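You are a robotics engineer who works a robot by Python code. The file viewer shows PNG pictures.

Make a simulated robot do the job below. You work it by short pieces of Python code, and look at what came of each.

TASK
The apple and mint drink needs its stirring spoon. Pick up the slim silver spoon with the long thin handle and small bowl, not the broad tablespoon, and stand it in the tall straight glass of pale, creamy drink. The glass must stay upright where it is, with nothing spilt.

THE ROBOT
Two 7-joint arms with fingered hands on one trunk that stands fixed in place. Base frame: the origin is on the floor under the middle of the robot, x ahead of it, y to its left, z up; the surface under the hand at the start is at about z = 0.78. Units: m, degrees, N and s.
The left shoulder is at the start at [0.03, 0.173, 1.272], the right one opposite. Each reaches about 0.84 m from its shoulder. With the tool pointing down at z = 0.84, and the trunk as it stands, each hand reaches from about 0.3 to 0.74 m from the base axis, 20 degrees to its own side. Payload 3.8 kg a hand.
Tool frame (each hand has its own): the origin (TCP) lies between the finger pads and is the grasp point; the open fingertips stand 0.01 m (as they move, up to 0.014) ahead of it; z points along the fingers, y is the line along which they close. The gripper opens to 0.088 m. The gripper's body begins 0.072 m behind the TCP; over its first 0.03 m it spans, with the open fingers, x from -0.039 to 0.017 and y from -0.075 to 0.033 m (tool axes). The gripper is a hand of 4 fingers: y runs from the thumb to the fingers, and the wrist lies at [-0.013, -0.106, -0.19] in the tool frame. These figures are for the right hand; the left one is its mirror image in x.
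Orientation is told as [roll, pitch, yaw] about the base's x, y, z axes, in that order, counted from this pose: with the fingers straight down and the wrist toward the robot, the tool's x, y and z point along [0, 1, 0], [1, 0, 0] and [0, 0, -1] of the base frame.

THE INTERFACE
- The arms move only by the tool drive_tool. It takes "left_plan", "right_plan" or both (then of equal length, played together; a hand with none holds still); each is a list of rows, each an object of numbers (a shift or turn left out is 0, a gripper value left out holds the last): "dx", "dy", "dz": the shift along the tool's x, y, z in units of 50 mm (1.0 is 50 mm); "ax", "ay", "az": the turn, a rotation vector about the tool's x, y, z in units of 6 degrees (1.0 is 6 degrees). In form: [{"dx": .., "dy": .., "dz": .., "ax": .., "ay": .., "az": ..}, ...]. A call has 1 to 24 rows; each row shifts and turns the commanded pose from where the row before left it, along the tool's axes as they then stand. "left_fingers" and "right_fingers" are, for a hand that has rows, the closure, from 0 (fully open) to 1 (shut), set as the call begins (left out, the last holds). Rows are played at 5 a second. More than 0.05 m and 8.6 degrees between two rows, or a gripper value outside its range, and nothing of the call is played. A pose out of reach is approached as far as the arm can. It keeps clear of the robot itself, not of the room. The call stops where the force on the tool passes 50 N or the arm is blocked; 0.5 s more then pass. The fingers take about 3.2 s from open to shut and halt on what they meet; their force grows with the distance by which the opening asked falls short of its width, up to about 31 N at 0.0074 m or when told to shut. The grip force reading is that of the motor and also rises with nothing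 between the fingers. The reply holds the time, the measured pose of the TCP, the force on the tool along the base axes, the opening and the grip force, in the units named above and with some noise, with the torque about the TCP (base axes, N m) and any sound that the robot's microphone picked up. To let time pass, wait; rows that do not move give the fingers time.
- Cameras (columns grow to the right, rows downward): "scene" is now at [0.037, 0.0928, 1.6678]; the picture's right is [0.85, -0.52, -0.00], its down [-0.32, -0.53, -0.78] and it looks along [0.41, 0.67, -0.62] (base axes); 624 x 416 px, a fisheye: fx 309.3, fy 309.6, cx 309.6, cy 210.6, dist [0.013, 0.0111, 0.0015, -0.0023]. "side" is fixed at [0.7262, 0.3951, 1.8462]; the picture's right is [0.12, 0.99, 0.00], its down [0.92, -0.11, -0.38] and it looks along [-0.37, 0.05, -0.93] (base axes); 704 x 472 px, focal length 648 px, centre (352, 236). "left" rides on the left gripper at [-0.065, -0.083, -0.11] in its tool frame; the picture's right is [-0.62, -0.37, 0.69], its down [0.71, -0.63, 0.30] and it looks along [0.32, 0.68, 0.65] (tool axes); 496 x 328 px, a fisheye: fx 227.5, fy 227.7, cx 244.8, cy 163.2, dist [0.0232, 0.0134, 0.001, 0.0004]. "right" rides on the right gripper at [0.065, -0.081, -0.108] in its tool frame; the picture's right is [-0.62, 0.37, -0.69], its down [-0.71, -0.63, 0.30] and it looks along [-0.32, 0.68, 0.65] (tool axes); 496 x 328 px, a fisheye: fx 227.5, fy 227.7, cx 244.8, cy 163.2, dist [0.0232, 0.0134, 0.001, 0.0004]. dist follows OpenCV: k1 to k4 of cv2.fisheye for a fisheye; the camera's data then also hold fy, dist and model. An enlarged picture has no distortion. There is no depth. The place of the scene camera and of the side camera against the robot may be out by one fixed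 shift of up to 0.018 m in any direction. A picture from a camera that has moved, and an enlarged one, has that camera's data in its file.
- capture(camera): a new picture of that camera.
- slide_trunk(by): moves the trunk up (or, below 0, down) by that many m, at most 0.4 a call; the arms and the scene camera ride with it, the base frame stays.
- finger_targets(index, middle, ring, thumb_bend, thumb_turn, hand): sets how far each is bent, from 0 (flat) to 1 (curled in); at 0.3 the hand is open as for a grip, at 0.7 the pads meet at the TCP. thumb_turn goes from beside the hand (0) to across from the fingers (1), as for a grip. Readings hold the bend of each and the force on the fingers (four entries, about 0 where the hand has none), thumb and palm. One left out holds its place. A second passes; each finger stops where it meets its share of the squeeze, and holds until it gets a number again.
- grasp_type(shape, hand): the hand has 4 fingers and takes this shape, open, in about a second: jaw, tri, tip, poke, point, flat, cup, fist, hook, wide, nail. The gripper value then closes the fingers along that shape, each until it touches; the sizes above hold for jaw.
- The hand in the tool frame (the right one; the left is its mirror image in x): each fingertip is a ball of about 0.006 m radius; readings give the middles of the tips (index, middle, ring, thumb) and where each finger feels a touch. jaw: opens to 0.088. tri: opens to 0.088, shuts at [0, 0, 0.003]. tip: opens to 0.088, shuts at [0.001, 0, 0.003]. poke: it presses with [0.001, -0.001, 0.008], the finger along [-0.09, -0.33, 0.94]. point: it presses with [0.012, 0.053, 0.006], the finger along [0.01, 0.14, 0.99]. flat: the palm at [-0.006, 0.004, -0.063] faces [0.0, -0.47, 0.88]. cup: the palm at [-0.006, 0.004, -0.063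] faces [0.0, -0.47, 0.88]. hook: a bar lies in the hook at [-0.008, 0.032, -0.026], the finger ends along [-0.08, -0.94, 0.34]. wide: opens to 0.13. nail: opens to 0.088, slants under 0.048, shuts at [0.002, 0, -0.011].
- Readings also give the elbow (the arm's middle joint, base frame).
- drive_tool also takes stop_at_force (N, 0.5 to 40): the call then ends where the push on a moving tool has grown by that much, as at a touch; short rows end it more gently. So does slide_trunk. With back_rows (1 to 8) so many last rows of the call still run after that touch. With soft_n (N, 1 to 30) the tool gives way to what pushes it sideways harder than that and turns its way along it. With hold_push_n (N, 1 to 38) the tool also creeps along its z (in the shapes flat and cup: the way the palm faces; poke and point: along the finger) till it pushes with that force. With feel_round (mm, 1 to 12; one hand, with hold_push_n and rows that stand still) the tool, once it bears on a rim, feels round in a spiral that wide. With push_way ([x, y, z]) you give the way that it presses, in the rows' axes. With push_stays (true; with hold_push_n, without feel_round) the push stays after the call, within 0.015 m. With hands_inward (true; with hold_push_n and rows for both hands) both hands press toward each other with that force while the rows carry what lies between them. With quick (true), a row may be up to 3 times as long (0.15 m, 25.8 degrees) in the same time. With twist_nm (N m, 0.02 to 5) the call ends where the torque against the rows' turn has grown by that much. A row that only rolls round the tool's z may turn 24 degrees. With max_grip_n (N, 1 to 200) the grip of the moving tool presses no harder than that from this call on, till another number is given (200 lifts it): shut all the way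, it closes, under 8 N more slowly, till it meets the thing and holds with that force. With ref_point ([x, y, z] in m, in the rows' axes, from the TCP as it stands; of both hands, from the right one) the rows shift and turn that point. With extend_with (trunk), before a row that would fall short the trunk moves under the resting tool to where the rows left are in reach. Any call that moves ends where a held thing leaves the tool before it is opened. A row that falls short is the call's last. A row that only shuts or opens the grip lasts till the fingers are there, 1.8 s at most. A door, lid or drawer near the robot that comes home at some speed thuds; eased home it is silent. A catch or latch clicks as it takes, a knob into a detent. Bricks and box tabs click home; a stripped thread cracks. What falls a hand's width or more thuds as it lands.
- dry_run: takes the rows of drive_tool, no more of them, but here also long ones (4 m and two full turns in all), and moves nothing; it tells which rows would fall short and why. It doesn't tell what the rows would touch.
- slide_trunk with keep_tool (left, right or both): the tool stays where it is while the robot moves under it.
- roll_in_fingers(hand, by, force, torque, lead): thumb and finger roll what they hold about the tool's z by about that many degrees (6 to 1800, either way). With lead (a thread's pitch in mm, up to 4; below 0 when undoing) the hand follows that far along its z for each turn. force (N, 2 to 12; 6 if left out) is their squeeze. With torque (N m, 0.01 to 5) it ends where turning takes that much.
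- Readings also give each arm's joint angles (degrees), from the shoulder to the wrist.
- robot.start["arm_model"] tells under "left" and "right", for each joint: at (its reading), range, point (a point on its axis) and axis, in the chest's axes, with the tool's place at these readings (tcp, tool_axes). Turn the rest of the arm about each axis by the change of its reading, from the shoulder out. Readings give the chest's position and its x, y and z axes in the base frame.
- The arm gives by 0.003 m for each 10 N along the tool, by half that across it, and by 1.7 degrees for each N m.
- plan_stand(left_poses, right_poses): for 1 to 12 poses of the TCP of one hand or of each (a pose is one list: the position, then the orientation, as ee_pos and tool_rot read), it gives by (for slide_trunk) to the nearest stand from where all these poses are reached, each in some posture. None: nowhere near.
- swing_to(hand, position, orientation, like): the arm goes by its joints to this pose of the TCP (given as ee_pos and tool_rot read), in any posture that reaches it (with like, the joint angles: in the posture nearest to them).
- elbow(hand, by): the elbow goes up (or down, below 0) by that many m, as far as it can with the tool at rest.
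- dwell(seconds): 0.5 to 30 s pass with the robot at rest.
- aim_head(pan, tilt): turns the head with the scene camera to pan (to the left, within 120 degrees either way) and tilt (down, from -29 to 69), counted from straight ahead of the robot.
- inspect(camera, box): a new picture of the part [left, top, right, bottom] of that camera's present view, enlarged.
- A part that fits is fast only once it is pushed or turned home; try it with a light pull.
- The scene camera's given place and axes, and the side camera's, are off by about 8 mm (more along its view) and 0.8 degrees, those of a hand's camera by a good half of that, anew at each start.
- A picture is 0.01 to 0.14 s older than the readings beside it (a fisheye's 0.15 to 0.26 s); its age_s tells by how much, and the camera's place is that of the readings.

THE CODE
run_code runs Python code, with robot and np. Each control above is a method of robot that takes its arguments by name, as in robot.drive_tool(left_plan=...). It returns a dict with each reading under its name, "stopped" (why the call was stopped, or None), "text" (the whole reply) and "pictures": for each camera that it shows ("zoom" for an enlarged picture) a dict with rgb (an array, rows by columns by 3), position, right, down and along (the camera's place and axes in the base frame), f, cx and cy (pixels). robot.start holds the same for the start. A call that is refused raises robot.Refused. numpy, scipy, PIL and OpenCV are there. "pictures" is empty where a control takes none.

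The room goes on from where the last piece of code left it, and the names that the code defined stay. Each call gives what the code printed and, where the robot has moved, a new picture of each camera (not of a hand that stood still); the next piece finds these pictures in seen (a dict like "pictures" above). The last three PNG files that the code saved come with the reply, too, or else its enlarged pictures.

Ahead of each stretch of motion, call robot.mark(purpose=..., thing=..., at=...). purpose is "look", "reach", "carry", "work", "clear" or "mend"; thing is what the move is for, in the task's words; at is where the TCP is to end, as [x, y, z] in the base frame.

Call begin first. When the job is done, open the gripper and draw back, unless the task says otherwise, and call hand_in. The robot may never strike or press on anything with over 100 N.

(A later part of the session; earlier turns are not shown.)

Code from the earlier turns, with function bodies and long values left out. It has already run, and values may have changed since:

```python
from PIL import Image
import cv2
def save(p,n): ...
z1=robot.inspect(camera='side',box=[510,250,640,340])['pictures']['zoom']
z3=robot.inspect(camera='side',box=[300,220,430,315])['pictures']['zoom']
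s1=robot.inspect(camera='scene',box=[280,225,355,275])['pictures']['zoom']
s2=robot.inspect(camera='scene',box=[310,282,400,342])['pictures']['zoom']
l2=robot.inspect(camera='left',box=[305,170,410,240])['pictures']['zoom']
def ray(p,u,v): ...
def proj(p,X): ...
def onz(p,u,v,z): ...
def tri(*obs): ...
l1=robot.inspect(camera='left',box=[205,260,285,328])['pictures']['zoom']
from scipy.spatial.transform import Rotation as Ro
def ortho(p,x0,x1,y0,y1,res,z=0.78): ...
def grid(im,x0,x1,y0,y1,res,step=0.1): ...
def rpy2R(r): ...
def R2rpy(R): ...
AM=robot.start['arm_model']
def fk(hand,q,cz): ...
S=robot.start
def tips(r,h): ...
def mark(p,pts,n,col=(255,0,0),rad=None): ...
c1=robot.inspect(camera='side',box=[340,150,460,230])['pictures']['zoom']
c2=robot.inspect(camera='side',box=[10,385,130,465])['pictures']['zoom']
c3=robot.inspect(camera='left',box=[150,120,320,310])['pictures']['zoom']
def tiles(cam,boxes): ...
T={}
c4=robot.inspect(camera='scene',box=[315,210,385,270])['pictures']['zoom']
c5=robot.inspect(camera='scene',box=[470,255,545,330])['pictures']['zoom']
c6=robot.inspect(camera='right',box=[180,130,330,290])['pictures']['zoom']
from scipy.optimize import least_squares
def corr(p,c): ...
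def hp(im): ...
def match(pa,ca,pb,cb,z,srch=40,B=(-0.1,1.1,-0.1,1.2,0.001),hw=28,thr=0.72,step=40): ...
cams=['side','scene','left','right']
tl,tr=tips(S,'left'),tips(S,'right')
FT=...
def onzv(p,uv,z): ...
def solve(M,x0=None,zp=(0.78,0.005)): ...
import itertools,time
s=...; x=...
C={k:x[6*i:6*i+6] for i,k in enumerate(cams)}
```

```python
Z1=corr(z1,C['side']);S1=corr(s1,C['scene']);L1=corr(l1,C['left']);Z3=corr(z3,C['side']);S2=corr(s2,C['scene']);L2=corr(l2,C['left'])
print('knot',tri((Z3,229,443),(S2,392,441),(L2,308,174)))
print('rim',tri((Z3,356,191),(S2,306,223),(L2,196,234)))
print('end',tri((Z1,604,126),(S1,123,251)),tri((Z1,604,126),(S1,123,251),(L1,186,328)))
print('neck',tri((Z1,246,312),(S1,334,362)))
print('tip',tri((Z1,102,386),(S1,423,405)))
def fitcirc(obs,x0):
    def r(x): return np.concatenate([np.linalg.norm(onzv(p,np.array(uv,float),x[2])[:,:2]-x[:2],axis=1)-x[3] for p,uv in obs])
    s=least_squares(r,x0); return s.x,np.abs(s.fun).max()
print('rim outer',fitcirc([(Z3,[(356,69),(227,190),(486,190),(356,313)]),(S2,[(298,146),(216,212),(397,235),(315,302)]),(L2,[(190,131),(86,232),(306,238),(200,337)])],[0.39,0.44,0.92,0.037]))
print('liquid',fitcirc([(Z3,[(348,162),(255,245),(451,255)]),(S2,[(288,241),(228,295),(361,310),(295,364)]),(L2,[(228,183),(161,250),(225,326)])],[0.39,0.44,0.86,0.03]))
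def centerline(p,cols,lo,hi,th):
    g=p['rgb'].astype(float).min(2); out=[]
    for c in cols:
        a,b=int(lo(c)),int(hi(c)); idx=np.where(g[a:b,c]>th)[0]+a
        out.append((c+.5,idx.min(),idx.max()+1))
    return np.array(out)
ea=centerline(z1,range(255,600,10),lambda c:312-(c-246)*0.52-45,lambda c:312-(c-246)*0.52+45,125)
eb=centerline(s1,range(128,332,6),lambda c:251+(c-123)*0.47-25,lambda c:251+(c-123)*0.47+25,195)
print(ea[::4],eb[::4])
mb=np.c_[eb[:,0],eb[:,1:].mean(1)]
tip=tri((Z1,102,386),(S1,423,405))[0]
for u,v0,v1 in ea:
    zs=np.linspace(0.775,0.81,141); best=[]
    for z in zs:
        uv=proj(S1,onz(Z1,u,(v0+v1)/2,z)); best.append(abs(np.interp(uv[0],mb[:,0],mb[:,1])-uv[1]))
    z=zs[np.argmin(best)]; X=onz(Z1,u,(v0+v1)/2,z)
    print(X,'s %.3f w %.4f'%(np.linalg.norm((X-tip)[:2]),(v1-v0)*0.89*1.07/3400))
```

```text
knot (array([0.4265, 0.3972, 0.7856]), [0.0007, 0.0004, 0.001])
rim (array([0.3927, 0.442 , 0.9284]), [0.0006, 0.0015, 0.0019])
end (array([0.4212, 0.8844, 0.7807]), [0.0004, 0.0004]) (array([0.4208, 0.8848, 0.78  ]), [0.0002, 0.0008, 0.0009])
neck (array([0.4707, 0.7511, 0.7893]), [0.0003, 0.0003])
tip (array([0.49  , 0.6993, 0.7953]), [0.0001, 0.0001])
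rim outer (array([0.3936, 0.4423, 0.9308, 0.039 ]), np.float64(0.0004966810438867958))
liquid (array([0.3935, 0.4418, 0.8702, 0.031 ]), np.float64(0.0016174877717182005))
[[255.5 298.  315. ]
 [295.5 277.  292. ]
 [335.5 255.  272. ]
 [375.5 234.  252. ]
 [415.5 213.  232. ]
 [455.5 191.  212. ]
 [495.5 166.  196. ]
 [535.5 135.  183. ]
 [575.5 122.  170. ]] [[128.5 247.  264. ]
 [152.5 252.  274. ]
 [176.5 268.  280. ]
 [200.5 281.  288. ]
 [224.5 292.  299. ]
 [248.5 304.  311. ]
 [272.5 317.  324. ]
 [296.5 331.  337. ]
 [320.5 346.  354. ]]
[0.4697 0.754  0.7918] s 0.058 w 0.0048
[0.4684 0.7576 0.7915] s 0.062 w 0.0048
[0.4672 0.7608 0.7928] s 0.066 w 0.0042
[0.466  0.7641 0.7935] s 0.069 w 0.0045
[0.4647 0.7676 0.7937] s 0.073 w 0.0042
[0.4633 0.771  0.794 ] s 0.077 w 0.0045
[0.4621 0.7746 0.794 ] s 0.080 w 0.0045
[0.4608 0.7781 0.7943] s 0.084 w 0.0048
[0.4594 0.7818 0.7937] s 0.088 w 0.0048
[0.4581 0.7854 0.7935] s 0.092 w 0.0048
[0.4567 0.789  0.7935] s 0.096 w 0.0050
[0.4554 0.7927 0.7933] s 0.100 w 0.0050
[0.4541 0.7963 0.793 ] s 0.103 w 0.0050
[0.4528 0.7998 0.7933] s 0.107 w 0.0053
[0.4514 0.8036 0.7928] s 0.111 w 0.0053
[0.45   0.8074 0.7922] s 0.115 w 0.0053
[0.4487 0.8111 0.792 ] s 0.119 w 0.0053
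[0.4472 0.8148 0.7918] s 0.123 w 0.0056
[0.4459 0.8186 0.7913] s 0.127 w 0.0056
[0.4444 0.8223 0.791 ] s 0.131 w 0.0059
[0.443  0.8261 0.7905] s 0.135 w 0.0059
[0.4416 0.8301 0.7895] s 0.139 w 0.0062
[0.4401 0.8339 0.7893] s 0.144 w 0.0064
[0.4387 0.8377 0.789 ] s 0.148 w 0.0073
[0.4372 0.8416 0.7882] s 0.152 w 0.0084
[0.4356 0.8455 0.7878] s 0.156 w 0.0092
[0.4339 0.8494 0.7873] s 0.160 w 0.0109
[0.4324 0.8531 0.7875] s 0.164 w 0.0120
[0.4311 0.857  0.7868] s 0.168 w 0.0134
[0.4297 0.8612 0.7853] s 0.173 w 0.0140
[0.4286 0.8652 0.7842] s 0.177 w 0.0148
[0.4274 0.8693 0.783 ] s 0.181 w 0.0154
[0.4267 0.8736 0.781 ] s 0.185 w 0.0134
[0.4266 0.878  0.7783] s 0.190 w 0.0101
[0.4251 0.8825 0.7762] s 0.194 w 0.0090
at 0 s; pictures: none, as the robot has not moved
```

```python
TIP=np.array([0.490,0.6993,0]); END=np.array([0.4212,0.8844,0]); D=(END-TIP)/np.linalg.norm(END-TIP); N=np.array([D[1],-D[0],0]); UP=np.array([0,0,1.])
GL=np.array([0.3936,0.4423,0.9308])
def rot(a,deg): a=np.array(a,float); return Ro.from_rotvec(a/np.linalg.norm(a)*np.radians(deg)).as_matrix()
Rg0=np.array([D,N,-UP]).T; print(R2rpy(Rg0))
p0,R_,pts=fk('left',AM['left']['at'],1.2715); W=R_.T@(pts[5]-p0); print(W)
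Pn=np.array([0.465,0.767,0.7937])
for a in (5,10,13,16,20):
    print(a,[round(float(np.linalg.norm(Pn+rot(N,a)@rot(D,-b)@Rg0@(W-[0,0,0.003])-[0.0297,0.1732,1.0])),4) for b in (0,5,10,13,16,20)])
for a,b in((13,10),(15,12),(16,14),(18,15),(20,16)):
    R=rot(N,a)@rot(D,-b)@Rg0
    print(a,b,R[:,2],robot.plan_stand(left_poses=[list(Pn-0.003*R[:,2])+list(R2rpy(R))])['text'])
def ik(p,R,q0,cz,hand='left',w=0.002):
    rg=np.array(AM[hand]['range']); q0=np.clip(np.array(q0,float),rg[:,0]+3.1,rg[:,1]-3.1)
    def r(q):
        P,Q,_=fk(hand,q,cz); return np.r_[(P-p)*10,Ro.from_matrix(Q@R.T).as_rotvec()*2,np.radians(q-q0)*w*10]
    s=least_squares(r,q0,bounds=(rg[:,0]+3,rg[:,1]-3)); return s.x,np.linalg.norm(s.fun[:6])
def rows(poses,p,R):
    out=[]
    for P,Q in poses:
        d=R.T@(P-p)/0.05; a=np.degrees(Ro.from_matrix(R.T@Q).as_rotvec())/6
        out.append(dict(zip(('dx','dy','dz','ax','ay','az'),map(float,np.r_[d,a])))); p,R=P,Q
    return out
def slerp(R,Q,t): return R@Ro.from_rotvec(Ro.from_matrix(R.T@Q).as_rotvec()*t).as_matrix()
def ease(t): return t*t*(3-2*t)
def line(p,R,P,Q,n): return [(p+(P-p)*ease(t),slerp(R,Q,ease(t))) for t in np.arange(1,n+1)/n]
def pose(r): return np.array(r['left_ee_pos']),rpy2R(r['left_tool_rot'])
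def Rplace(h,lean):
    H=np.array([np.cos(np.radians(h)),np.sin(np.radians(h)),0]); c,s_=np.cos(np.radians(lean)),np.sin(np.radians(lean))
    x_=UP*c+H*s_; z_=H*c-UP*s_; return np.array([x_,np.cross(z_,x_),z_]).T,H
q1,e=ik(np.array([0.303,0.753,0.79]),Rg0,AM['left']['at'],1.0); print(q1,e)
for cz in (1.0,1.15,1.27):
  for h in (-20,10,40,70,100):
    Q,H=Rplace(h,18); q=q1
    for k,(P,R) in enumerate(line(np.array([0.303,0.753,0.79]),Rg0,GL+[0,0,0.2],Q,10)): q,e=ik(P,R,q,1.0+(cz-1)*(k+1)/10)
    qa,ea_=q,e
    for P,R in line(GL+[0,0,0.2],Q,GL+0.03*H+[0,0,0.012],Q,4): q,e=ik(P,R,q,cz)
    print(cz,h,qa.round(),round(ea_,3),q.round(),round(e,3),fk('left',q,cz)[2][[3,5]].round(2).tolist())
```

```text
[ 0.      0.     20.3896]
[ 0.0127 -0.1059 -0.1898]
5 [0.648, 0.636, 0.6253, 0.6195, 0.6142, 0.608]
10 [0.6378, 0.6261, 0.6158, 0.6103, 0.6054, 0.5997]
13 [0.6318, 0.6204, 0.6103, 0.605, 0.6002, 0.5949]
16 [0.626, 0.6148, 0.6049, 0.5998, 0.5952, 0.5902]
20 [0.6186, 0.6076, 0.598, 0.5931, 0.5888, 0.5842]
13 10 [ 0.0856  0.2682 -0.9596] by: None
15 12 [ 0.1067  0.3097 -0.9448] by: None
16 14 [ 0.1336  0.335  -0.9327] by: None
18 15 [ 0.1386  0.37   -0.9187] by: None
20 16 [ 0.1438  0.4042 -0.9033] by: None
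[ 68.0224  46.1314  -8.7993  56.2776  44.9049  43.5214 -81.7903] 0.0009242445543958931
1.0 -20 [ 106.   34.   86.   77.   23.   86. -169.] 0.0 [ 101.   64.   89.   88.   -7.   70. -169.] 0.0 [[0.01, 0.5, 1.03], [0.29, 0.59, 1.01]]
1.0 10 [ 125.   51.  121.  105.   -8.   43. -135.] 0.0 [ 116.   67.   98.  113.  -20.   31. -150.] 0.0 [[-0.07, 0.48, 1.03], [0.23, 0.52, 1.01]]
1.0 40 [ -20.  -31.  -42.  125.   48.    7. -169.] 0.0 [ -60.  -57.  -85.  133.   12.  -16. -169.] 0.0 [[-0.08, 0.47, 1.08], [0.21, 0.43, 1.01]]
1.0 70 [ -32.  -26.  -35.  132.   57.  -42. -161.] 0.0 [-17.  16. -58. 142.  -7. -58. -79.] 0.0 [[0.14, 0.27, 1.29], [0.24, 0.34, 1.01]]
1.0 100 [  18.   -5.   17.  122.   73.  -66. -145.] 0.0 [  27.   18.    9.  135.   46.  -76. -110.] 0.0 [[0.15, 0.33, 1.26], [0.31, 0.28, 1.01]]
1.15 -20 [ 106.   59.   91.   89.   -2.   74. -169.] 0.0 [  99.   89.   91.   83.  -32.   73. -169.] 0.0 [[0.02, 0.48, 1.05], [0.29, 0.59, 1.01]]
1.15 10 [ 123.   62.  103.  117.  -11.   33. -153.] 0.0 [ 112.   81.   81.  107.  -23.   29. -168.] 0.0 [[-0.06, 0.48, 1.08], [0.23, 0.52, 1.01]]
1.15 40 [ 126.   54.  104.  138.   18.  -18. -169.] 0.079 [ 115.   79.   75.  126.  -16.  -17. -169.] 0.0 [[-0.07, 0.48, 1.1], [0.21, 0.43, 1.01]]
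1.15 70 [ -35.   91. -116.  144.  152.   78. -169.] 0.068 [ -23.   99.  -96.  133.  161.   76. -169.] 0.583 [[0.34, 0.07, 1.14], [0.27, 0.36, 1.09]]
1.15 100 [  44.   15.   36.  135.   53.  -81. -120.] 0.0 [  46.   48.   21.  129.   28.  -97. -105.] 0.0 [[0.22, 0.41, 1.27], [0.31, 0.28, 1.01]]
1.27 -20 [ 104.   78.   91.   89.  -21.   73. -169.] 0.0 [  92.  115.  112.   69.  -64.   90. -169.] 0.055 [[0.05, 0.41, 1.05], [0.29, 0.59, 1.02]]
1.27 10 [ 119.   71.   86.  116.  -12.   29. -169.] 0.0 [ 110.  104.   83.   93.  -43.   40. -169.] 0.0 [[-0.05, 0.43, 1.09], [0.23, 0.52, 1.01]]
1.27 40 [ 120.   70.   83.  137.   -5.  -21. -169.] 0.0 [ 115.   99.   69.  112.  -35.   -8. -169.] 0.0 [[-0.07, 0.43, 1.11], [0.21, 0.43, 1.01]]
1.27 70 [  89.   45.   58.  144.   -2.  -76. -133.] 0.037 [  84.   74.   37.  120.  -29.  -75. -131.] 0.0 [[0.09, 0.49, 1.22], [0.24, 0.34, 1.01]]
1.27 100 [  47.   39.   32.  134.   38.  -98. -111.] 0.0 [  49.   69.   16.  114.   18. -101. -102.] 0.0 [[0.24, 0.42, 1.27], [0.31, 0.28, 1.01]]
at 0 s; pictures: scene, side
```

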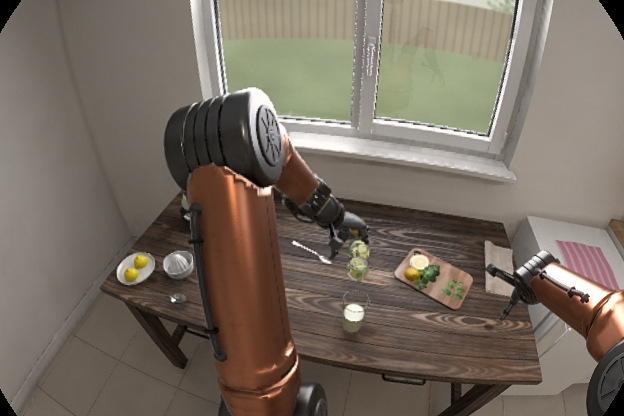

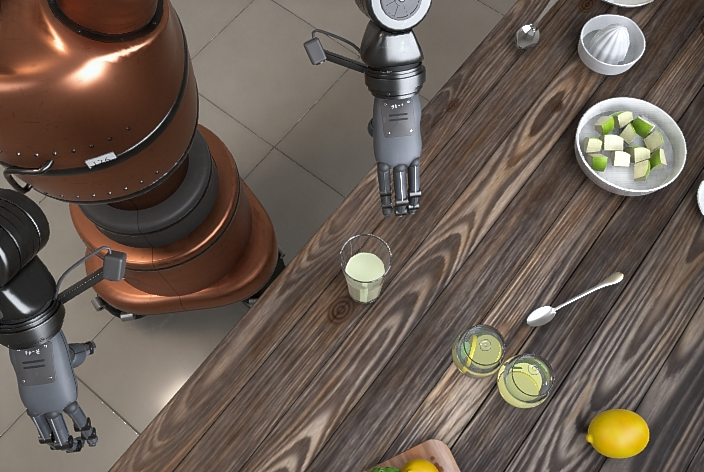

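```python
p0,Rs=pose(S)
for a,b in((10,8),(13,10),(15,12),(18,15),(24,18)):
    R=rot(N,a)@rot(D,-b)@Rg0
    P=Pn-0.003*R[:,2]+[0,0,0.27]
    r=robot.dry_run(left_plan=rows(line(p0,Rs,P,R,12),p0,Rs)); print(a,b,r['text'])
    print('   ',robot.plan_stand(left_poses=[list(P)+list(R2rpy(R))])['text'],[robot.plan_stand(left_poses=[list(P-[0,0,k])+list(R2rpy(R))])['text'] for k in (0.1,0.2,0.27)])
print(robot.plan_stand(left_poses=[[0.303,0.753,0.79,0,0,20]])['text'],robot.plan_stand(left_poses=[[0.3,0.7,0.79,0,0,50]])['text'])
```

```text
10 8 every row is in reach
left fingertips at the last pose, as now bent (base frame): [[0.512, 0.778, 1.071], [0.509, 0.791, 1.072], [0.504, 0.804, 1.078], [0.418, 0.75, 1.059]]
    by: None ['by: None', 'by: None', 'by: None']
13 10 every row is in reach
left fingertips at the last pose, as now bent (base frame): [[0.513, 0.777, 1.072], [0.509, 0.79, 1.074], [0.504, 0.802, 1.08], [0.418, 0.751, 1.057]]
    by: None ['by: None', 'by: None', 'by: None']
15 12 every row is in reach
left fingertips at the last pose, as now bent (base frame): [[0.512, 0.776, 1.073], [0.509, 0.79, 1.076], [0.504, 0.801, 1.083], [0.418, 0.752, 1.056]]
    by: None ['by: None', 'by: None', 'by: None']
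18 15 every row is in reach
left fingertips at the last pose, as now bent (base frame): [[0.512, 0.775, 1.075], [0.509, 0.788, 1.079], [0.504, 0.799, 1.086], [0.418, 0.753, 1.053]]
    by: -0.1 ['by: -0.2', 'by: None', 'by: None']
24 18 every row is in reach
left fingertips at the last pose, as now bent (base frame): [[0.513, 0.773, 1.077], [0.509, 0.785, 1.082], [0.504, 0.796, 1.09], [0.418, 0.755, 1.052]]
    by: 0.0 ['by: -0.1', 'by: -0.2', 'by: -0.2']
by: -0.2 by: -0.2
at 0 s; pictures: scene, side
```

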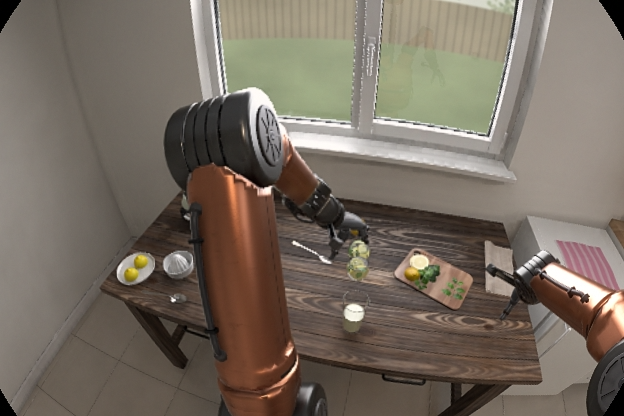

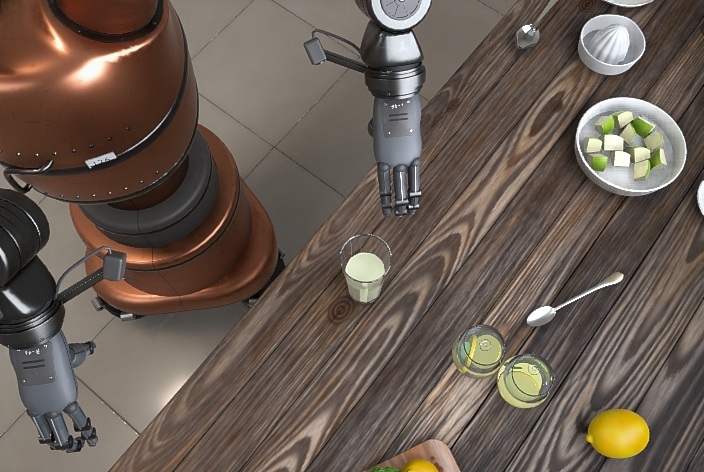

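```python
Rn=rot(N,13)@rot(D,-11)@Rg0
for off in (0.27,0.15):
  for h in (110,100,85,70,20):
    o=np.array([0,0,0.27]); o2=np.array([0,0,off]); Q,H=Rplace(h,18); Q0,_=Rplace(h,5)
    ch=[(Pn+o+[0,0,0.05],Rn),(Pn+o,Rn),(np.array([0.335,0.667,0.8])+o,Rn),(np.array([0.303,0.753,0.79])+o,Rg0)]
    ch+=line(ch[-1][0]+[0,0,0.05],Rg0,GL+[0,0,0.195]+o2,Q0,10)+line(GL+[0,0,0.195]+o2,Q0,GL+0.03*H+[0,0,0.012]+o2,Q,5)
    r=robot.dry_run(left_plan=rows(ch,p0,Rs)); print(off,h,r['text'].split('left fingertips')[0])
print(r.keys())
```

```text
0.27 110 every row is in reach

0.27 100 every row is in reach

0.27 85 every row is in reach

0.27 70 every row is in reach

0.27 20 every row is in reach

0.15 110 every row is in reach

0.15 100 every row is in reach

0.15 85 every row is in reach

0.15 70 left hand would fall short: row 14, 15 (row 14: joint 4 at its end (1 is at the shoulder); short by 0.01 m and 3.0 degrees; another posture of the arm reaches the last pose; with extend_with the robot looks for a place from which the rows are in reach)

0.15 20 every row is in reach

dict_keys(['stopped', 'text', 'every row is in reach', 'left fingertips at the last pose, as now bent (base frame)', 'pictures'])
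at 0 s; pictures: scene, side
```

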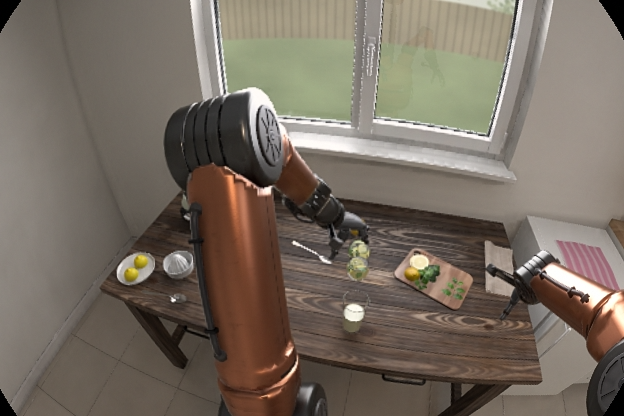

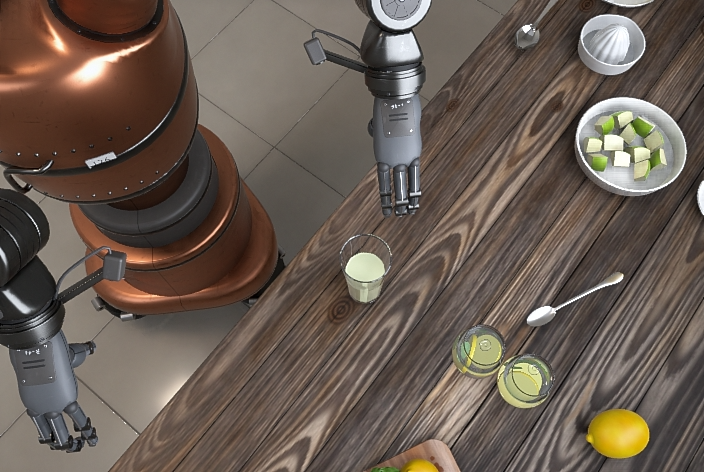

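```python
def show(r,keys=('stopped','clock','left_ee_pos','left_tool_rot','left_contact_force','left_wrist_torque','left_gripper_width','left_gripper_force','left_bend','left_finger forces','left_fingertips','left_joint angles','left_elbow','chest position','right_ee_pos')):
    for k in keys: print(k,r.get(k))
    for k in r:
        if k not in S: print('*',k,r[k])
G1=Pn-0.003*Rn[:,2]
robot.mark(purpose='reach',thing='slim silver spoon',at=G1.tolist())
r=robot.grasp_type(shape='tri',hand='left')
p,R=pose(r)
A1=G1+[0,0,0.27+0.045]
r=robot.drive_tool(left_plan=rows(line(p,R,A1,Rn,14),p,R),left_fingers=0.65,max_grip_n=10); show(r)
```

```text
stopped None
clock 4.0
left_ee_pos [0.4652, 0.7663, 1.1129]
left_tool_rot [13.2, -10.7, 18.1]
left_contact_force [0.4, -1.0, 0.4]
left_wrist_torque [0.02, 0.0, 0.02]
left_gripper_width 0.0297
left_gripper_force 0.0
left_bend [0.56, 0.56, 0.95, 0.56, 1.0]
left_finger forces [0.0, 0.0, 0.0, 0.0, 0.0, 0.0]
left_fingertips [[-0.007, 0.0205, 0.0039], [0.0071, 0.0204, 0.0044], [0.0209, -0.0066, -0.0461], [-0.0003, -0.0221, 0.0029]]
left_joint angles [52.8, 53.5, -13.1, 40.0, 42.8, 30.9, -73.9]
left_elbow [0.1923, 0.4454, 1.3473]
chest position [0.0001, 0.0, 1.2715]
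right_ee_pos [0.5838, 0.1144, 1.1313]
* left joints allow a turn about the tool's z of [10.0, -90.0]
at 4 s; pictures: scene, left, side
```

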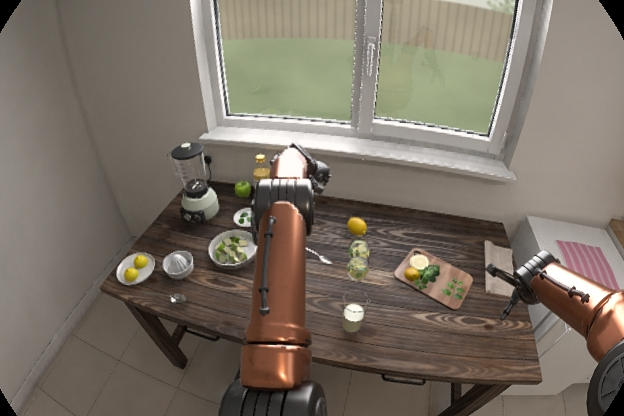

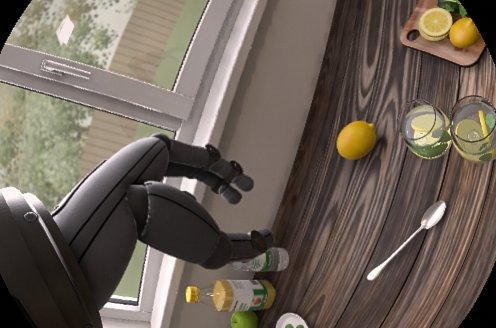

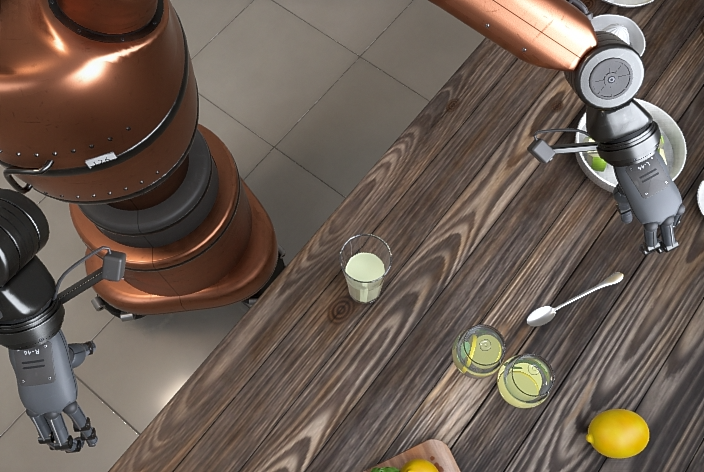

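```python
rA=r
la=robot.inspect(camera='left',box=[355,190,455,290])['pictures']['zoom']; LA=corr(la,C['left'])
SP=[np.array(v) for v in ([0.49,0.6993,0.7953],[0.4707,0.7511,0.7893],Pn,[0.4324,0.8531,0.7875],[0.4212,0.8844,0.7807])]
mark(LA,SP,'a1.png')
ca=robot.inspect(camera='side',box=[590,190,704,266])['pictures']['zoom']; mark(corr(ca,C['side']),tips(r,'left'),'a2.png',rad=0.006)
cb=robot.inspect(camera='left',box=[180,135,310,265])['pictures']['zoom']; mark(corr(cb,C['left']),tips(r,'left'),'a3.png',rad=0.006)
TA=tiles('left',[[x_,y_,x_+110,y_+110] for x_ in (300,380) for y_ in (30,130,215)])
```

```text
at 4 s; pictures: a1.png, a2.png, a3.png
```

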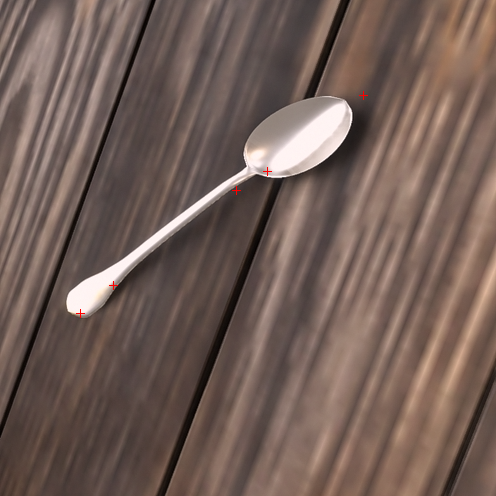

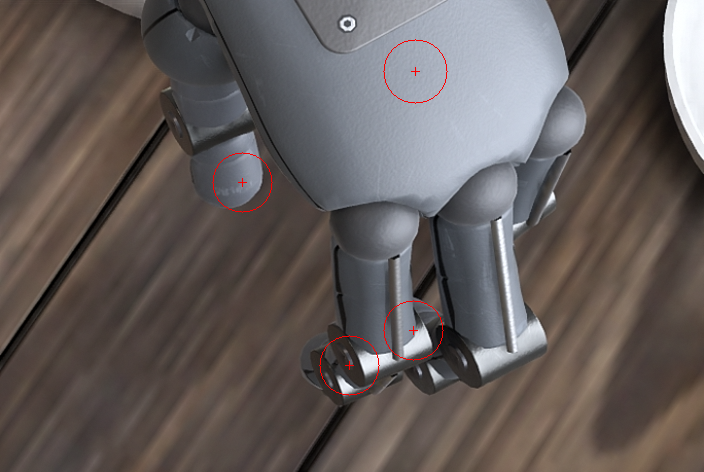

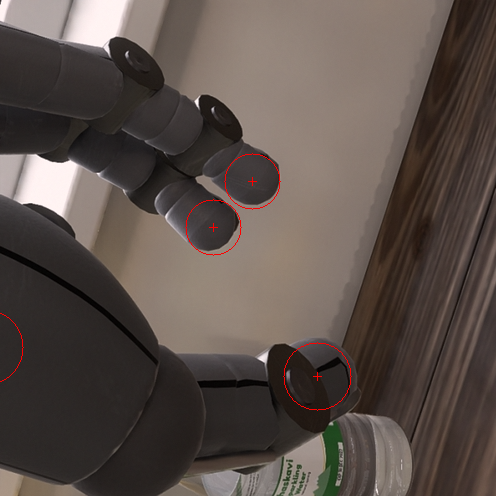

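```python
ta=tips(rA,'left')
FT+=[('side',ca,ta[3],(228,174)),('side',ca,ta[0],(333,361)),('left',cb,ta[0],(252,176)),('left',cb,ta[1],(210,223)),('left',cb,ta[3],(320,375))]
r=robot.slide_trunk(by=-0.27); show(r); rB=r
lb=robot.inspect(camera='left',box=[215,165,395,325])['pictures']['zoom']; mark(corr(lb,C['left']),SP+list(tips(r,'left')),'a1.png')
cc=robot.inspect(camera='side',box=[515,250,645,337])['pictures']['zoom']; mark(corr(cc,C['side']),SP+list(tips(r,'left')),'a2.png')
```

```text
stopped None
clock 7.9
left_ee_pos [0.4657, 0.7672, 0.8425]
left_tool_rot [13.3, -10.7, 18.0]
left_contact_force [-0.3, -0.8, -0.3]
left_wrist_torque [-0.02, 0.0, 0.01]
left_gripper_width 0.0297
left_gripper_force 0.1
left_bend [0.56, 0.56, 0.95, 0.56, 1.0]
left_finger forces [0.0, 0.1, 0.1, 0.0, 0.0, 0.1]
left_fingertips [[-0.007, 0.0205, 0.0039], [0.0071, 0.0204, 0.0044], [0.0209, -0.0066, -0.0461], [-0.0003, -0.0221, 0.0029]]
left_joint angles [52.2, 53.8, -15.0, 39.6, 44.9, 31.4, -74.4]
left_elbow [0.1904, 0.4428, 1.0765]
chest position [0.0, 0.0009, 1.0026]
right_ee_pos [0.584, 0.1156, 0.8624]
at 8 s; pictures: scene, right, left, side, a1.png, a2.png
```

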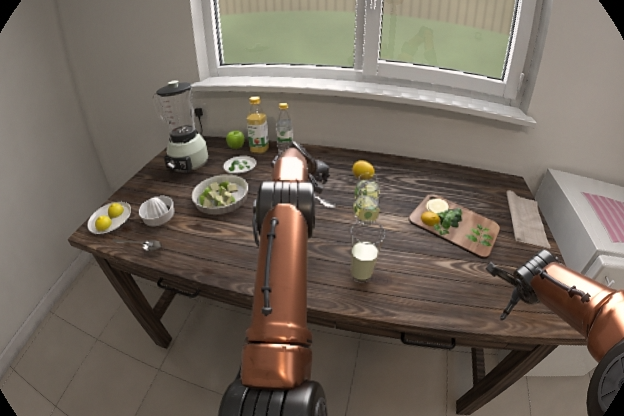

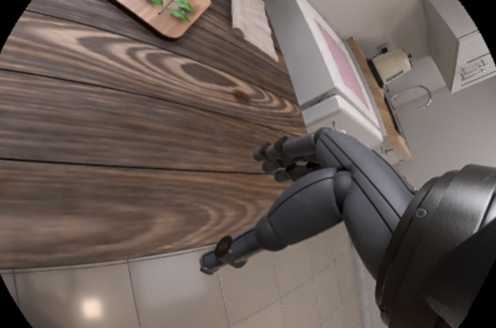

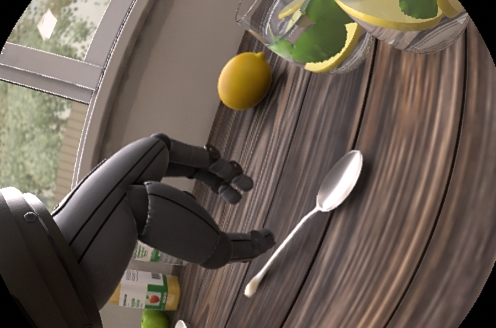

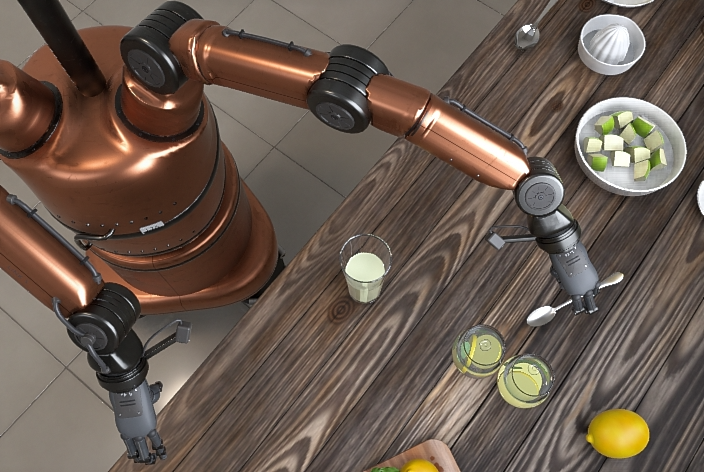

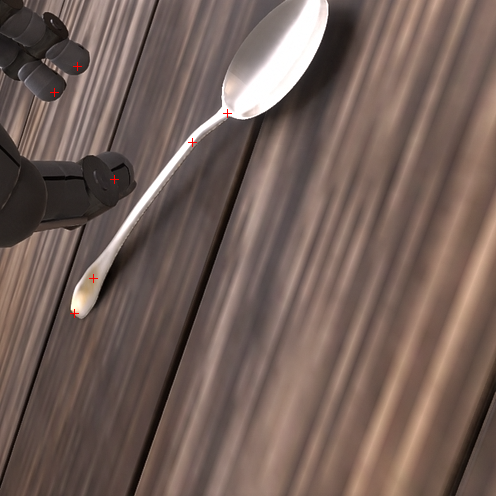

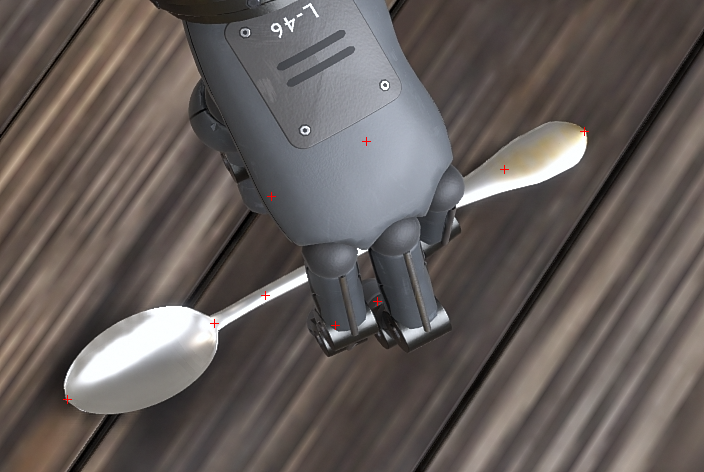

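```python
TB=tiles('left',[[x_,y_,x_+120,y_+120] for x_ in (275,360) for y_ in (70,190)])
TS=tiles('scene',[[320,150,420,250],[320,230,420,330],[400,220,500,320],[150,205,250,305]])
T['left']+=TA+TB; T['scene']+=TS
def rematch(srch,pairs):
    M=[]
    for ka,kb in pairs:
        n=0
        for pa in T[ka]:
            h,w=pa['rgb'].shape[:2]; fa=onzv(corr(pa,C[ka]),np.array([[0,0],[w,0],[0,h],[w,float(h)]]),0.78)
            for pb in T[kb]:
                h,w=pb['rgb'].shape[:2]; fb=onzv(corr(pb,C[kb]),np.array([[0,0],[w,0],[0,h],[w,float(h)]]),0.78)
                lo=np.maximum(np.maximum(fa.min(0),fb.min(0)),-0.1); hi=np.minimum(np.minimum(fa.max(0),fb.max(0)),1.2)
                if (hi-lo)[:2].min()<0.075: continue
                o=match(pa,C[ka],pb,C[kb],x[24],srch=srch,B=(lo[0]-0.01,hi[0]+0.01,lo[1]-0.01,hi[1]+0.01,0.001),hw=22,thr=0.68,step=22 if any(pb is t for t in TB) else 45)
                if o: M.append((ka,pa,kb,pb,np.array([a[0] for a in o]),np.array([a[1] for a in o]))); n+=len(o)
        print(ka,kb,n,end='; ')
    return M
M=rematch(10,[('side','left'),('side','scene'),('scene','left')])
s=solve(M,x); x=s.x; print('cost',s.cost,len(s.fun)); print(x[:24].reshape(4,6),x[24]); print(s.fun[25:25+2*len(FT)].round(1))
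C={k:x[6*i:6*i+6] for i,k in enumerate(cams)}; ZT=x[24]
Z1=corr(z1,C['side']);S1=corr(s1,C['scene']);LA=corr(la,C['left']);LB=corr(lb,C['left'])
Z3=corr(z3,C['side']);S2=corr(s2,C['scene']);L2=corr(l2,C['left'])
print('neck',tri((Z1,246,312),(S1,334,362),(LA,252,171),(LB,226,114)),tri((LA,252,171),(LB,226,114)))
print('end',tri((Z1,604,126),(S1,123,251),(LA,72,314),(LB,78,319)))
tip=tri((Z1,102,386),(S1,423,405),(LA,346,101)); print('tip',tip); tip=tip[0]
RIM0=[(z3,'side',[(356,69),(227,190),(486,190),(356,313)]),(s2,'scene',[(298,146),(216,212),(397,235),(315,302)]),(l2,'left',[(190,131),(86,232),(306,238),(200,337)])]
print('rim',fitcirc([(corr(p_,C[k]),uv) for p_,k,uv in RIM0],[0.39,0.44,0.92,0.037]))
g=lb['rgb'].astype(float).min(2); eb=[]
for v in range(120,312,4):
    c0=int(np.interp(v,[114,142,200,260,319],[226,190,148,107,78])); idx=np.where(g[v,c0-25:c0+25]>165)[0]+c0-25
    eb.append((v+.5,(idx.min()+idx.max()+1)/2))
eb=np.array(eb)
for u,v0,v1 in ea[:-3:2]:
    zs=np.linspace(0.775,0.81,141); best=[]
    for z in zs:
        uv=proj(LB,onz(Z1,u,(v0+v1)/2,z)); best.append(abs(np.interp(uv[1],eb[:,0],eb[:,1])-uv[0]))
    z=zs[np.argmin(best)]; X=onz(Z1,u,(v0+v1)/2,z)
    print(X,'s %.3f'%(np.linalg.norm((X-tip)[:2])))
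save(robot.inspect(camera='left',box=[230,200,330,305])['pictures']['zoom'],'a1.png')
s5=robot.inspect(camera='scene',box=[330,215,400,285])['pictures']['zoom'];save(s5,'a2.png')
```

```text
side left 192; side scene 196; scene left 593; cost 992.4848970812798 2031
[[-0.0068 -0.0056 -0.0024 -0.0033 -0.0075 -0.0034]
 [-0.0051  0.0156 -0.0227 -0.0028 -0.0103 -0.0005]
 [ 0.0026 -0.0037 -0.0043  0.0028  0.0058  0.0014]
 [-0.0029  0.0013 -0.0058  0.0006 -0.0014 -0.0008]] 0.7783892617316147
[ 0.2  1.5  0.2  0.8  0.   0.6  2.1 -1.6  2.5 -1.   0.8 -1.2  2.4 -1.
  0.4 -0.9 -1.8 -3.   1.5 -0.7  1.8  0.3  1.5 -0.  -0.5 -2.1 -0.6 -0.3
  0.3 -1.2  0.4  0.2 -0.6  1.5 -1.3  3.1 -1.2  2.1  0.9 -0.   1.5 -0.3
  0.2 -1.4]
neck (array([0.4709, 0.7567, 0.7853]), [0.001, 0.0007, 0.001, 0.0013]) (array([0.4719, 0.7581, 0.7822]), [0.0008, 0.0008])
end (array([0.4191, 0.8919, 0.7768]), [0.0009, 0.0024, 0.0006, 0.0026])
tip (array([0.4897, 0.7047, 0.7912]), [0.0005, 0.0012, 0.0015])
rim (array([0.3923, 0.443 , 0.9289, 0.0395]), np.float64(0.0010361173388154857))
[0.4694 0.7596 0.7885] s 0.059
[0.4671 0.766  0.7908] s 0.065
[0.4644 0.7731 0.7913] s 0.073
[0.4617 0.7803 0.7913] s 0.081
[0.459  0.7876 0.791 ] s 0.088
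[0.4562 0.795  0.7905] s 0.096
[0.4536 0.8023 0.7903] s 0.104
[0.4508 0.8098 0.7897] s 0.112
[0.4481 0.8173 0.7893] s 0.120
[0.4452 0.8249 0.7885] s 0.128
[0.4423 0.8326 0.7878] s 0.136
[0.4396 0.8402 0.787 ] s 0.144
[0.4367 0.8479 0.7863] s 0.153
[0.4335 0.8556 0.7857] s 0.161
[0.4315 0.8617 0.7888] s 0.167
[0.4294 0.8695 0.7873] s 0.176
at 8 s; pictures: a1.png, a2.png
```

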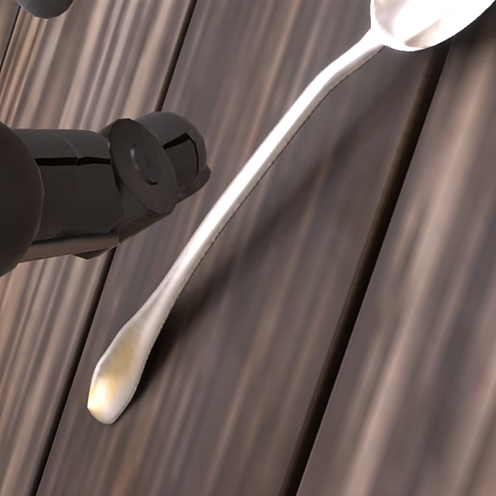

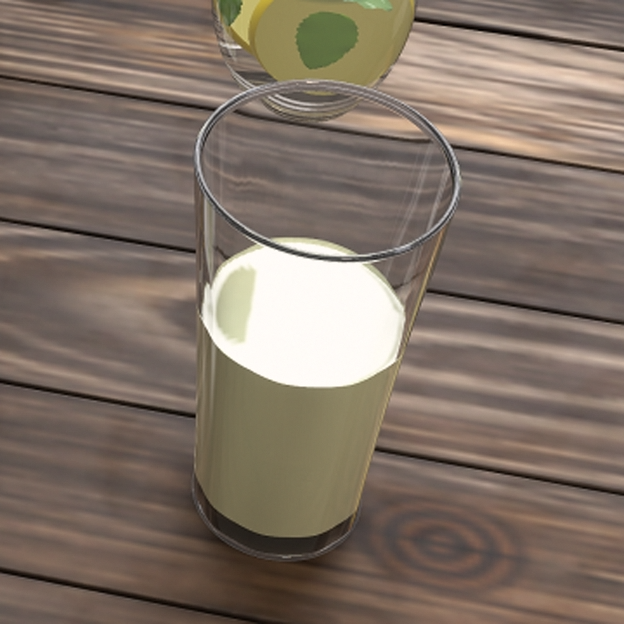

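```python
Pn=np.array([0.4648,0.7715,0.792]); G1=Pn-0.0035*Rn[:,2]
robot.mark(purpose='reach',thing='slim silver spoon',at=G1.tolist())
p,R=pose(r); P=np.r_[G1[:2],0.8015]
print(robot.dry_run(left_plan=rows([(P,Rn),(P-[0,0,0.014],Rn)],p,R))['text'])
r=robot.drive_tool(left_plan=rows(line(p,R,P,Rn,6),p,R)); print(r['left_ee_pos'],r['left_contact_force'],r['stopped'])
p,R=pose(r)
ps=[(p-[0,0,0.001*k],R) for k in range(1,15)]; ps.append((ps[-1][0]+[0,0,0.0025],R))
r=robot.drive_tool(left_plan=rows(ps,p,R),stop_at_force=1.5,back_rows=1); print(r['text']); print(tips(r,'left')); rC=r
lc=robot.inspect(camera='left',box=[200,140,320,260])['pictures']['zoom']; mark(corr(lc,C['left']),[Pn]+list(tips(r,'left')),'a1.png')
```

```text
every row is in reach
left fingertips at the last pose, as now bent (base frame): [[0.487, 0.77, 0.787], [0.482, 0.783, 0.791], [0.447, 0.774, 0.836], [0.444, 0.764, 0.782]]
[0.465, 0.7694, 0.8019] [-0.1, 0.0, 0.6] None
clock: 12.4
left_ee_pos: [0.4643, 0.7698, 0.7972]
left_tool_rot: [13.2, -10.6, 18.0]
left_contact_force: [0.0, -0.3, 0.0]
left_wrist_torque: [0.05, 0.04, -0.02]
left_gripper_width: 0.0306
left_gripper_force: 0.1
left_shape: tri
left_bend: [0.56, 0.56, 0.95, 0.55, 1.0]
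left_finger forces: [0.0, 0.0, 0.0, 0.1, 0.0, 0.0]
left_fingertips: [[-0.007, 0.0205, 0.0039], [0.0071, 0.0204, 0.0044], [0.0209, -0.0066, -0.0461], [0.0002, -0.0215, 0.002]]
left_joint angles: [54.7, 59.0, -11.8, 37.2, 46.1, 28.9, -78.2]
left_elbow: [0.1933, 0.4498, 1.0456]
right_ee_pos: [0.5842, 0.1139, 0.8597]
right_tool_rot: [0.0, 0.0, 0.1]
right_contact_force: [0.4, -0.3, 0.9]
right_wrist_torque: [0.03, 0.01, 0.01]
right_gripper_width: 0.0877
right_gripper_force: 0.1
right_shape: jaw
right_bend: [0.3, 0.3, 0.3, 0.3, 0.97]
right_finger forces: [0.0, 0.1, 0.1, 0.0, 0.0, 0.0]
right_fingertips: [[0.0048, 0.0482, 0.0022], [-0.0087, 0.0501, 0.0024], [-0.024, 0.0503, 0.0006], [0.0002, -0.0498, 0.0006]]
right_joint angles: [-33.1, 58.1, -2.5, 77.8, -62.4, 36.0, 75.1]
right_elbow: [0.2749, -0.073, 1.191]
left joints allow a turn about the tool's z of: [0.0, -40.0]
a touch in row 10; it went on from row 15
trunk travel left (down, up): [-0.009, 0.581]
chest position: [0.0, 0.0009, 1.0025]
chest axes: [[1.0, 0.0, -0.0002], [0.0, 1.0, -0.0002], [0.0002, 0.0002, 1.0]]
head pan, tilt: [58.6, 38.4]
[[0.4862 0.7707 0.7957]
 [0.4814 0.7837 0.7983]
 [0.4464 0.7743 0.8448]
 [0.4443 0.764  0.7914]]
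at 12 s; pictures: scene, left, side, a1.png
```

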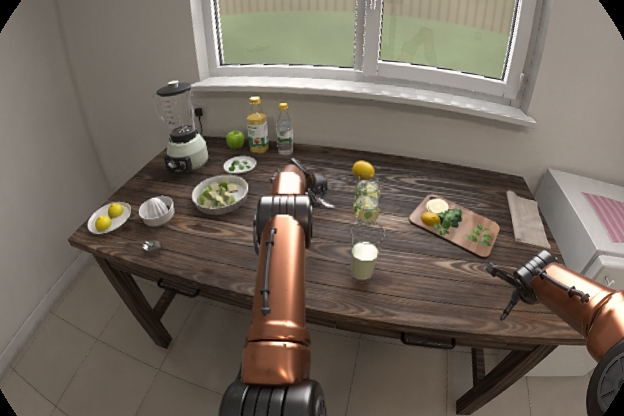

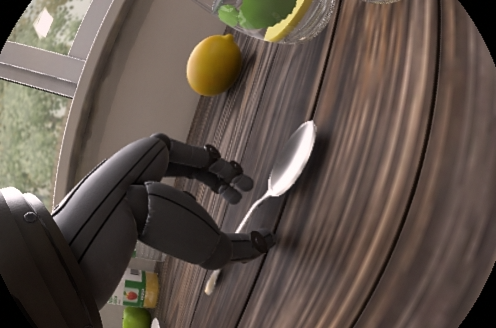

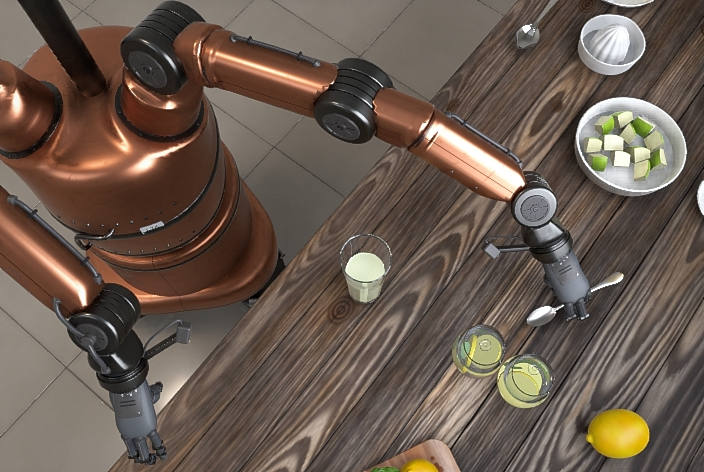

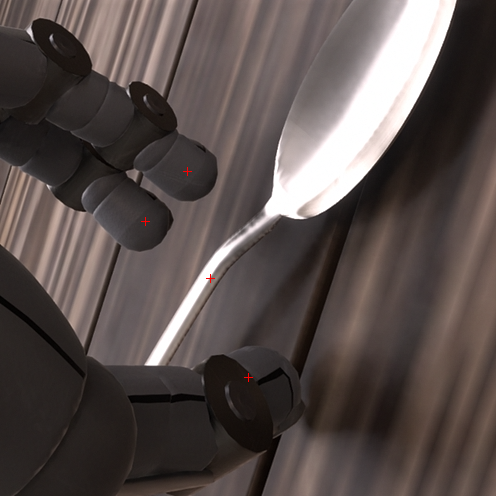

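```python
p,R=pose(r)
r=robot.drive_tool(left_plan=rows([(p-[0,0,0.0007],R)]*6,p,R),left_fingers=1.0,max_grip_n=9); show(r); rD=r
ld=robot.inspect(camera='left',box=[200,140,320,260])['pictures']['zoom']; save(ld,'a1.png')
save(robot.inspect(camera='side',box=[510,250,640,340])['pictures']['zoom'],'a2.png')
```

```text
stopped None
clock 15.0
left_ee_pos [0.4629, 0.769, 0.8003]
left_tool_rot [13.1, -10.7, 18.0]
left_contact_force [-1.0, -0.8, 4.0]
left_wrist_torque [-0.02, 0.0, 0.02]
left_gripper_width 0.0009
left_gripper_force 4.8
left_bend [0.71, 0.72, 0.99, 0.67, 1.0]
left_finger forces [0.0, 0.1, 0.0, 0.0, 6.2, 0.0]
left_fingertips [[-0.0075, 0.0009, 0.0033], [0.0069, 0.0024, 0.0019], [0.0211, -0.0056, -0.0516], [-0.0001, -0.0061, 0.001]]
left_joint angles [54.7, 58.6, -11.6, 37.7, 46.2, 28.8, -78.4]
left_elbow [0.1902, 0.449, 1.0478]
chest position [-0.0002, 0.0005, 1.0025]
right_ee_pos [0.584, 0.1136, 0.8598]
* left_mean force [0.23, -0.75, 3.73]
* left_touch [None, None, None, [-0.0006, -0.0038, 0.0043]]
* right_mean force [0.11, 0.11, 0.33]
* left joints allow a turn about the tool's z of [10.0, -40.0]
at 15 s; pictures: scene, left, side, a1.png, a2.png
```

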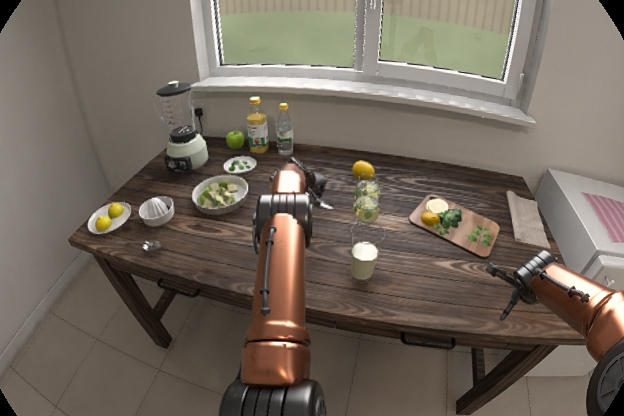

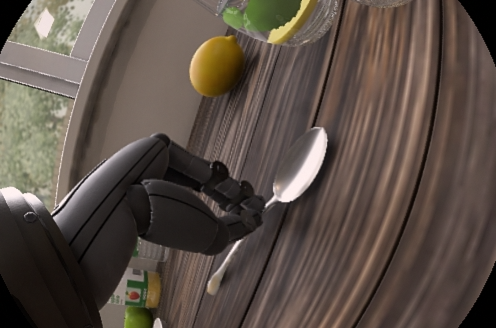

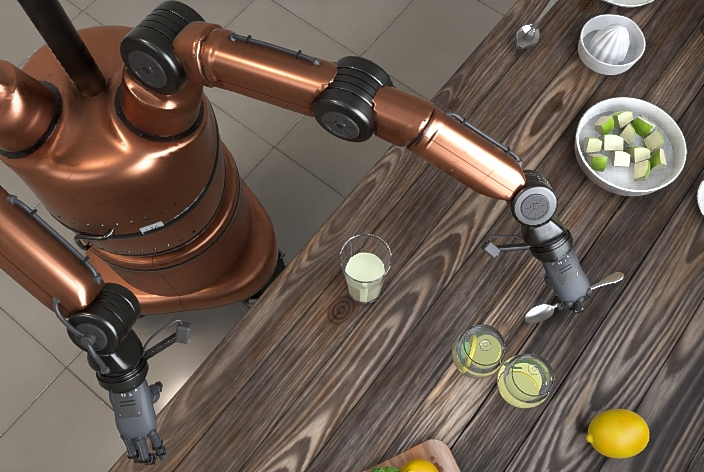

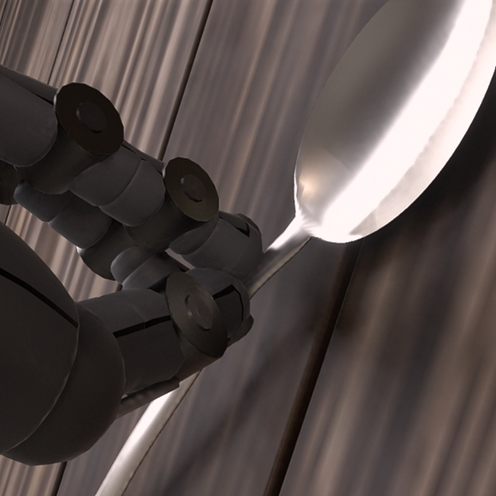

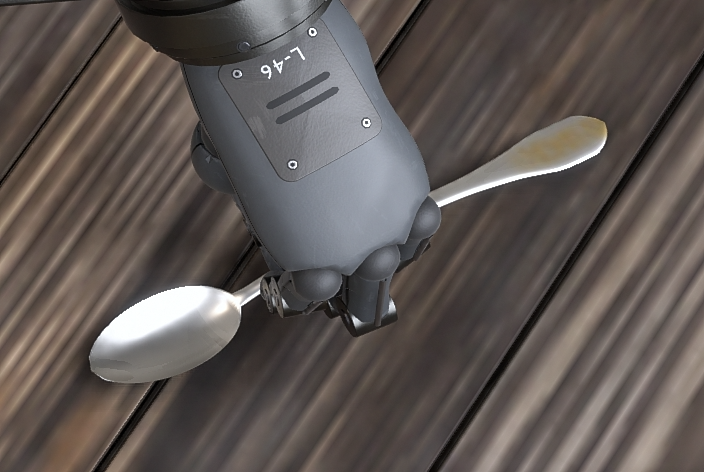

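```python
print(rD['text'].split('right joints')[-1][-600:])
robot.mark(purpose='mend',thing='slim silver spoon',at=[0.461,0.768,0.793])
p,R=pose(r)
r=robot.drive_tool(left_plan=rows([(p,R)],p,R),left_fingers=0.77); show(r); rE=r
le=robot.inspect(camera='left',box=[200,140,320,260])['pictures']['zoom']; mark(corr(le,C['left']),[Pn]+list(tips(r,'left')),'a1.png')
ze=robot.inspect(camera='side',box=[510,250,640,340])['pictures']['zoom'];save(ze,'a2.png')
```

```text
pper_force: 0.0
right_shape: jaw
right_bend: [0.3, 0.3, 0.3, 0.3, 0.97]
right_finger forces: [0.1, 0.1, 0.0, 0.0, 0.0, 0.1]
right_fingertips: [[0.0048, 0.0482, 0.0022], [-0.0087, 0.0501, 0.0024], [-0.024, 0.0503, 0.0006], [0.0002, -0.0498, 0.0006]]
right_joint angles: [-33.1, 58.1, -2.5, 77.8, -62.4, 36.0, 75.2]
right_elbow: [0.2749, -0.073, 1.191]
left joints allow a turn about the tool's z of: [10.0, -40.0]
trunk travel left (down, up): [-0.009, 0.581]
chest position: [-0.0002, 0.0005, 1.0025]
chest axes: [[1.0, 0.0, 0.0], [0.0, 1.0, 0.0002], [0.0, -0.0002, 1.0]]
head pan, tilt: [58.6, 38.4]
stopped None
clock 16.4
left_ee_pos [0.4633, 0.7706, 0.7971]
left_tool_rot [13.1, -10.7, 18.1]
left_contact_force [-0.2, 0.9, -0.1]
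left_wrist_torque [0.03, 0.0, 0.0]
left_gripper_width 0.0206
left_gripper_force 0.0
left_bend [0.61, 0.61, 0.95, 0.6, 1.0]
left_finger forces [0.1, 0.0, 0.0, 0.0, 0.1, 0.0]
left_fingertips [[-0.007, 0.0159, 0.0034], [0.0083, 0.0162, 0.0025], [0.0209, -0.0054, -0.0465], [-0.0002, -0.0161, 0.0025]]
left_joint angles [54.8, 58.8, -11.6, 37.5, 46.2, 28.8, -78.5]
left_elbow [0.1944, 0.4497, 1.0468]
chest position [0.0, 0.001, 1.0024]
right_ee_pos [0.5842, 0.1139, 0.8597]
* left_mean force [-0.34, -0.22, 1.75]
* right_mean force [-0.12, 0.09, -0.11]
* left joints allow a turn about the tool's z of [10.0, -40.0]
at 16 s; pictures: scene, left, side, a1.png, a2.png
```

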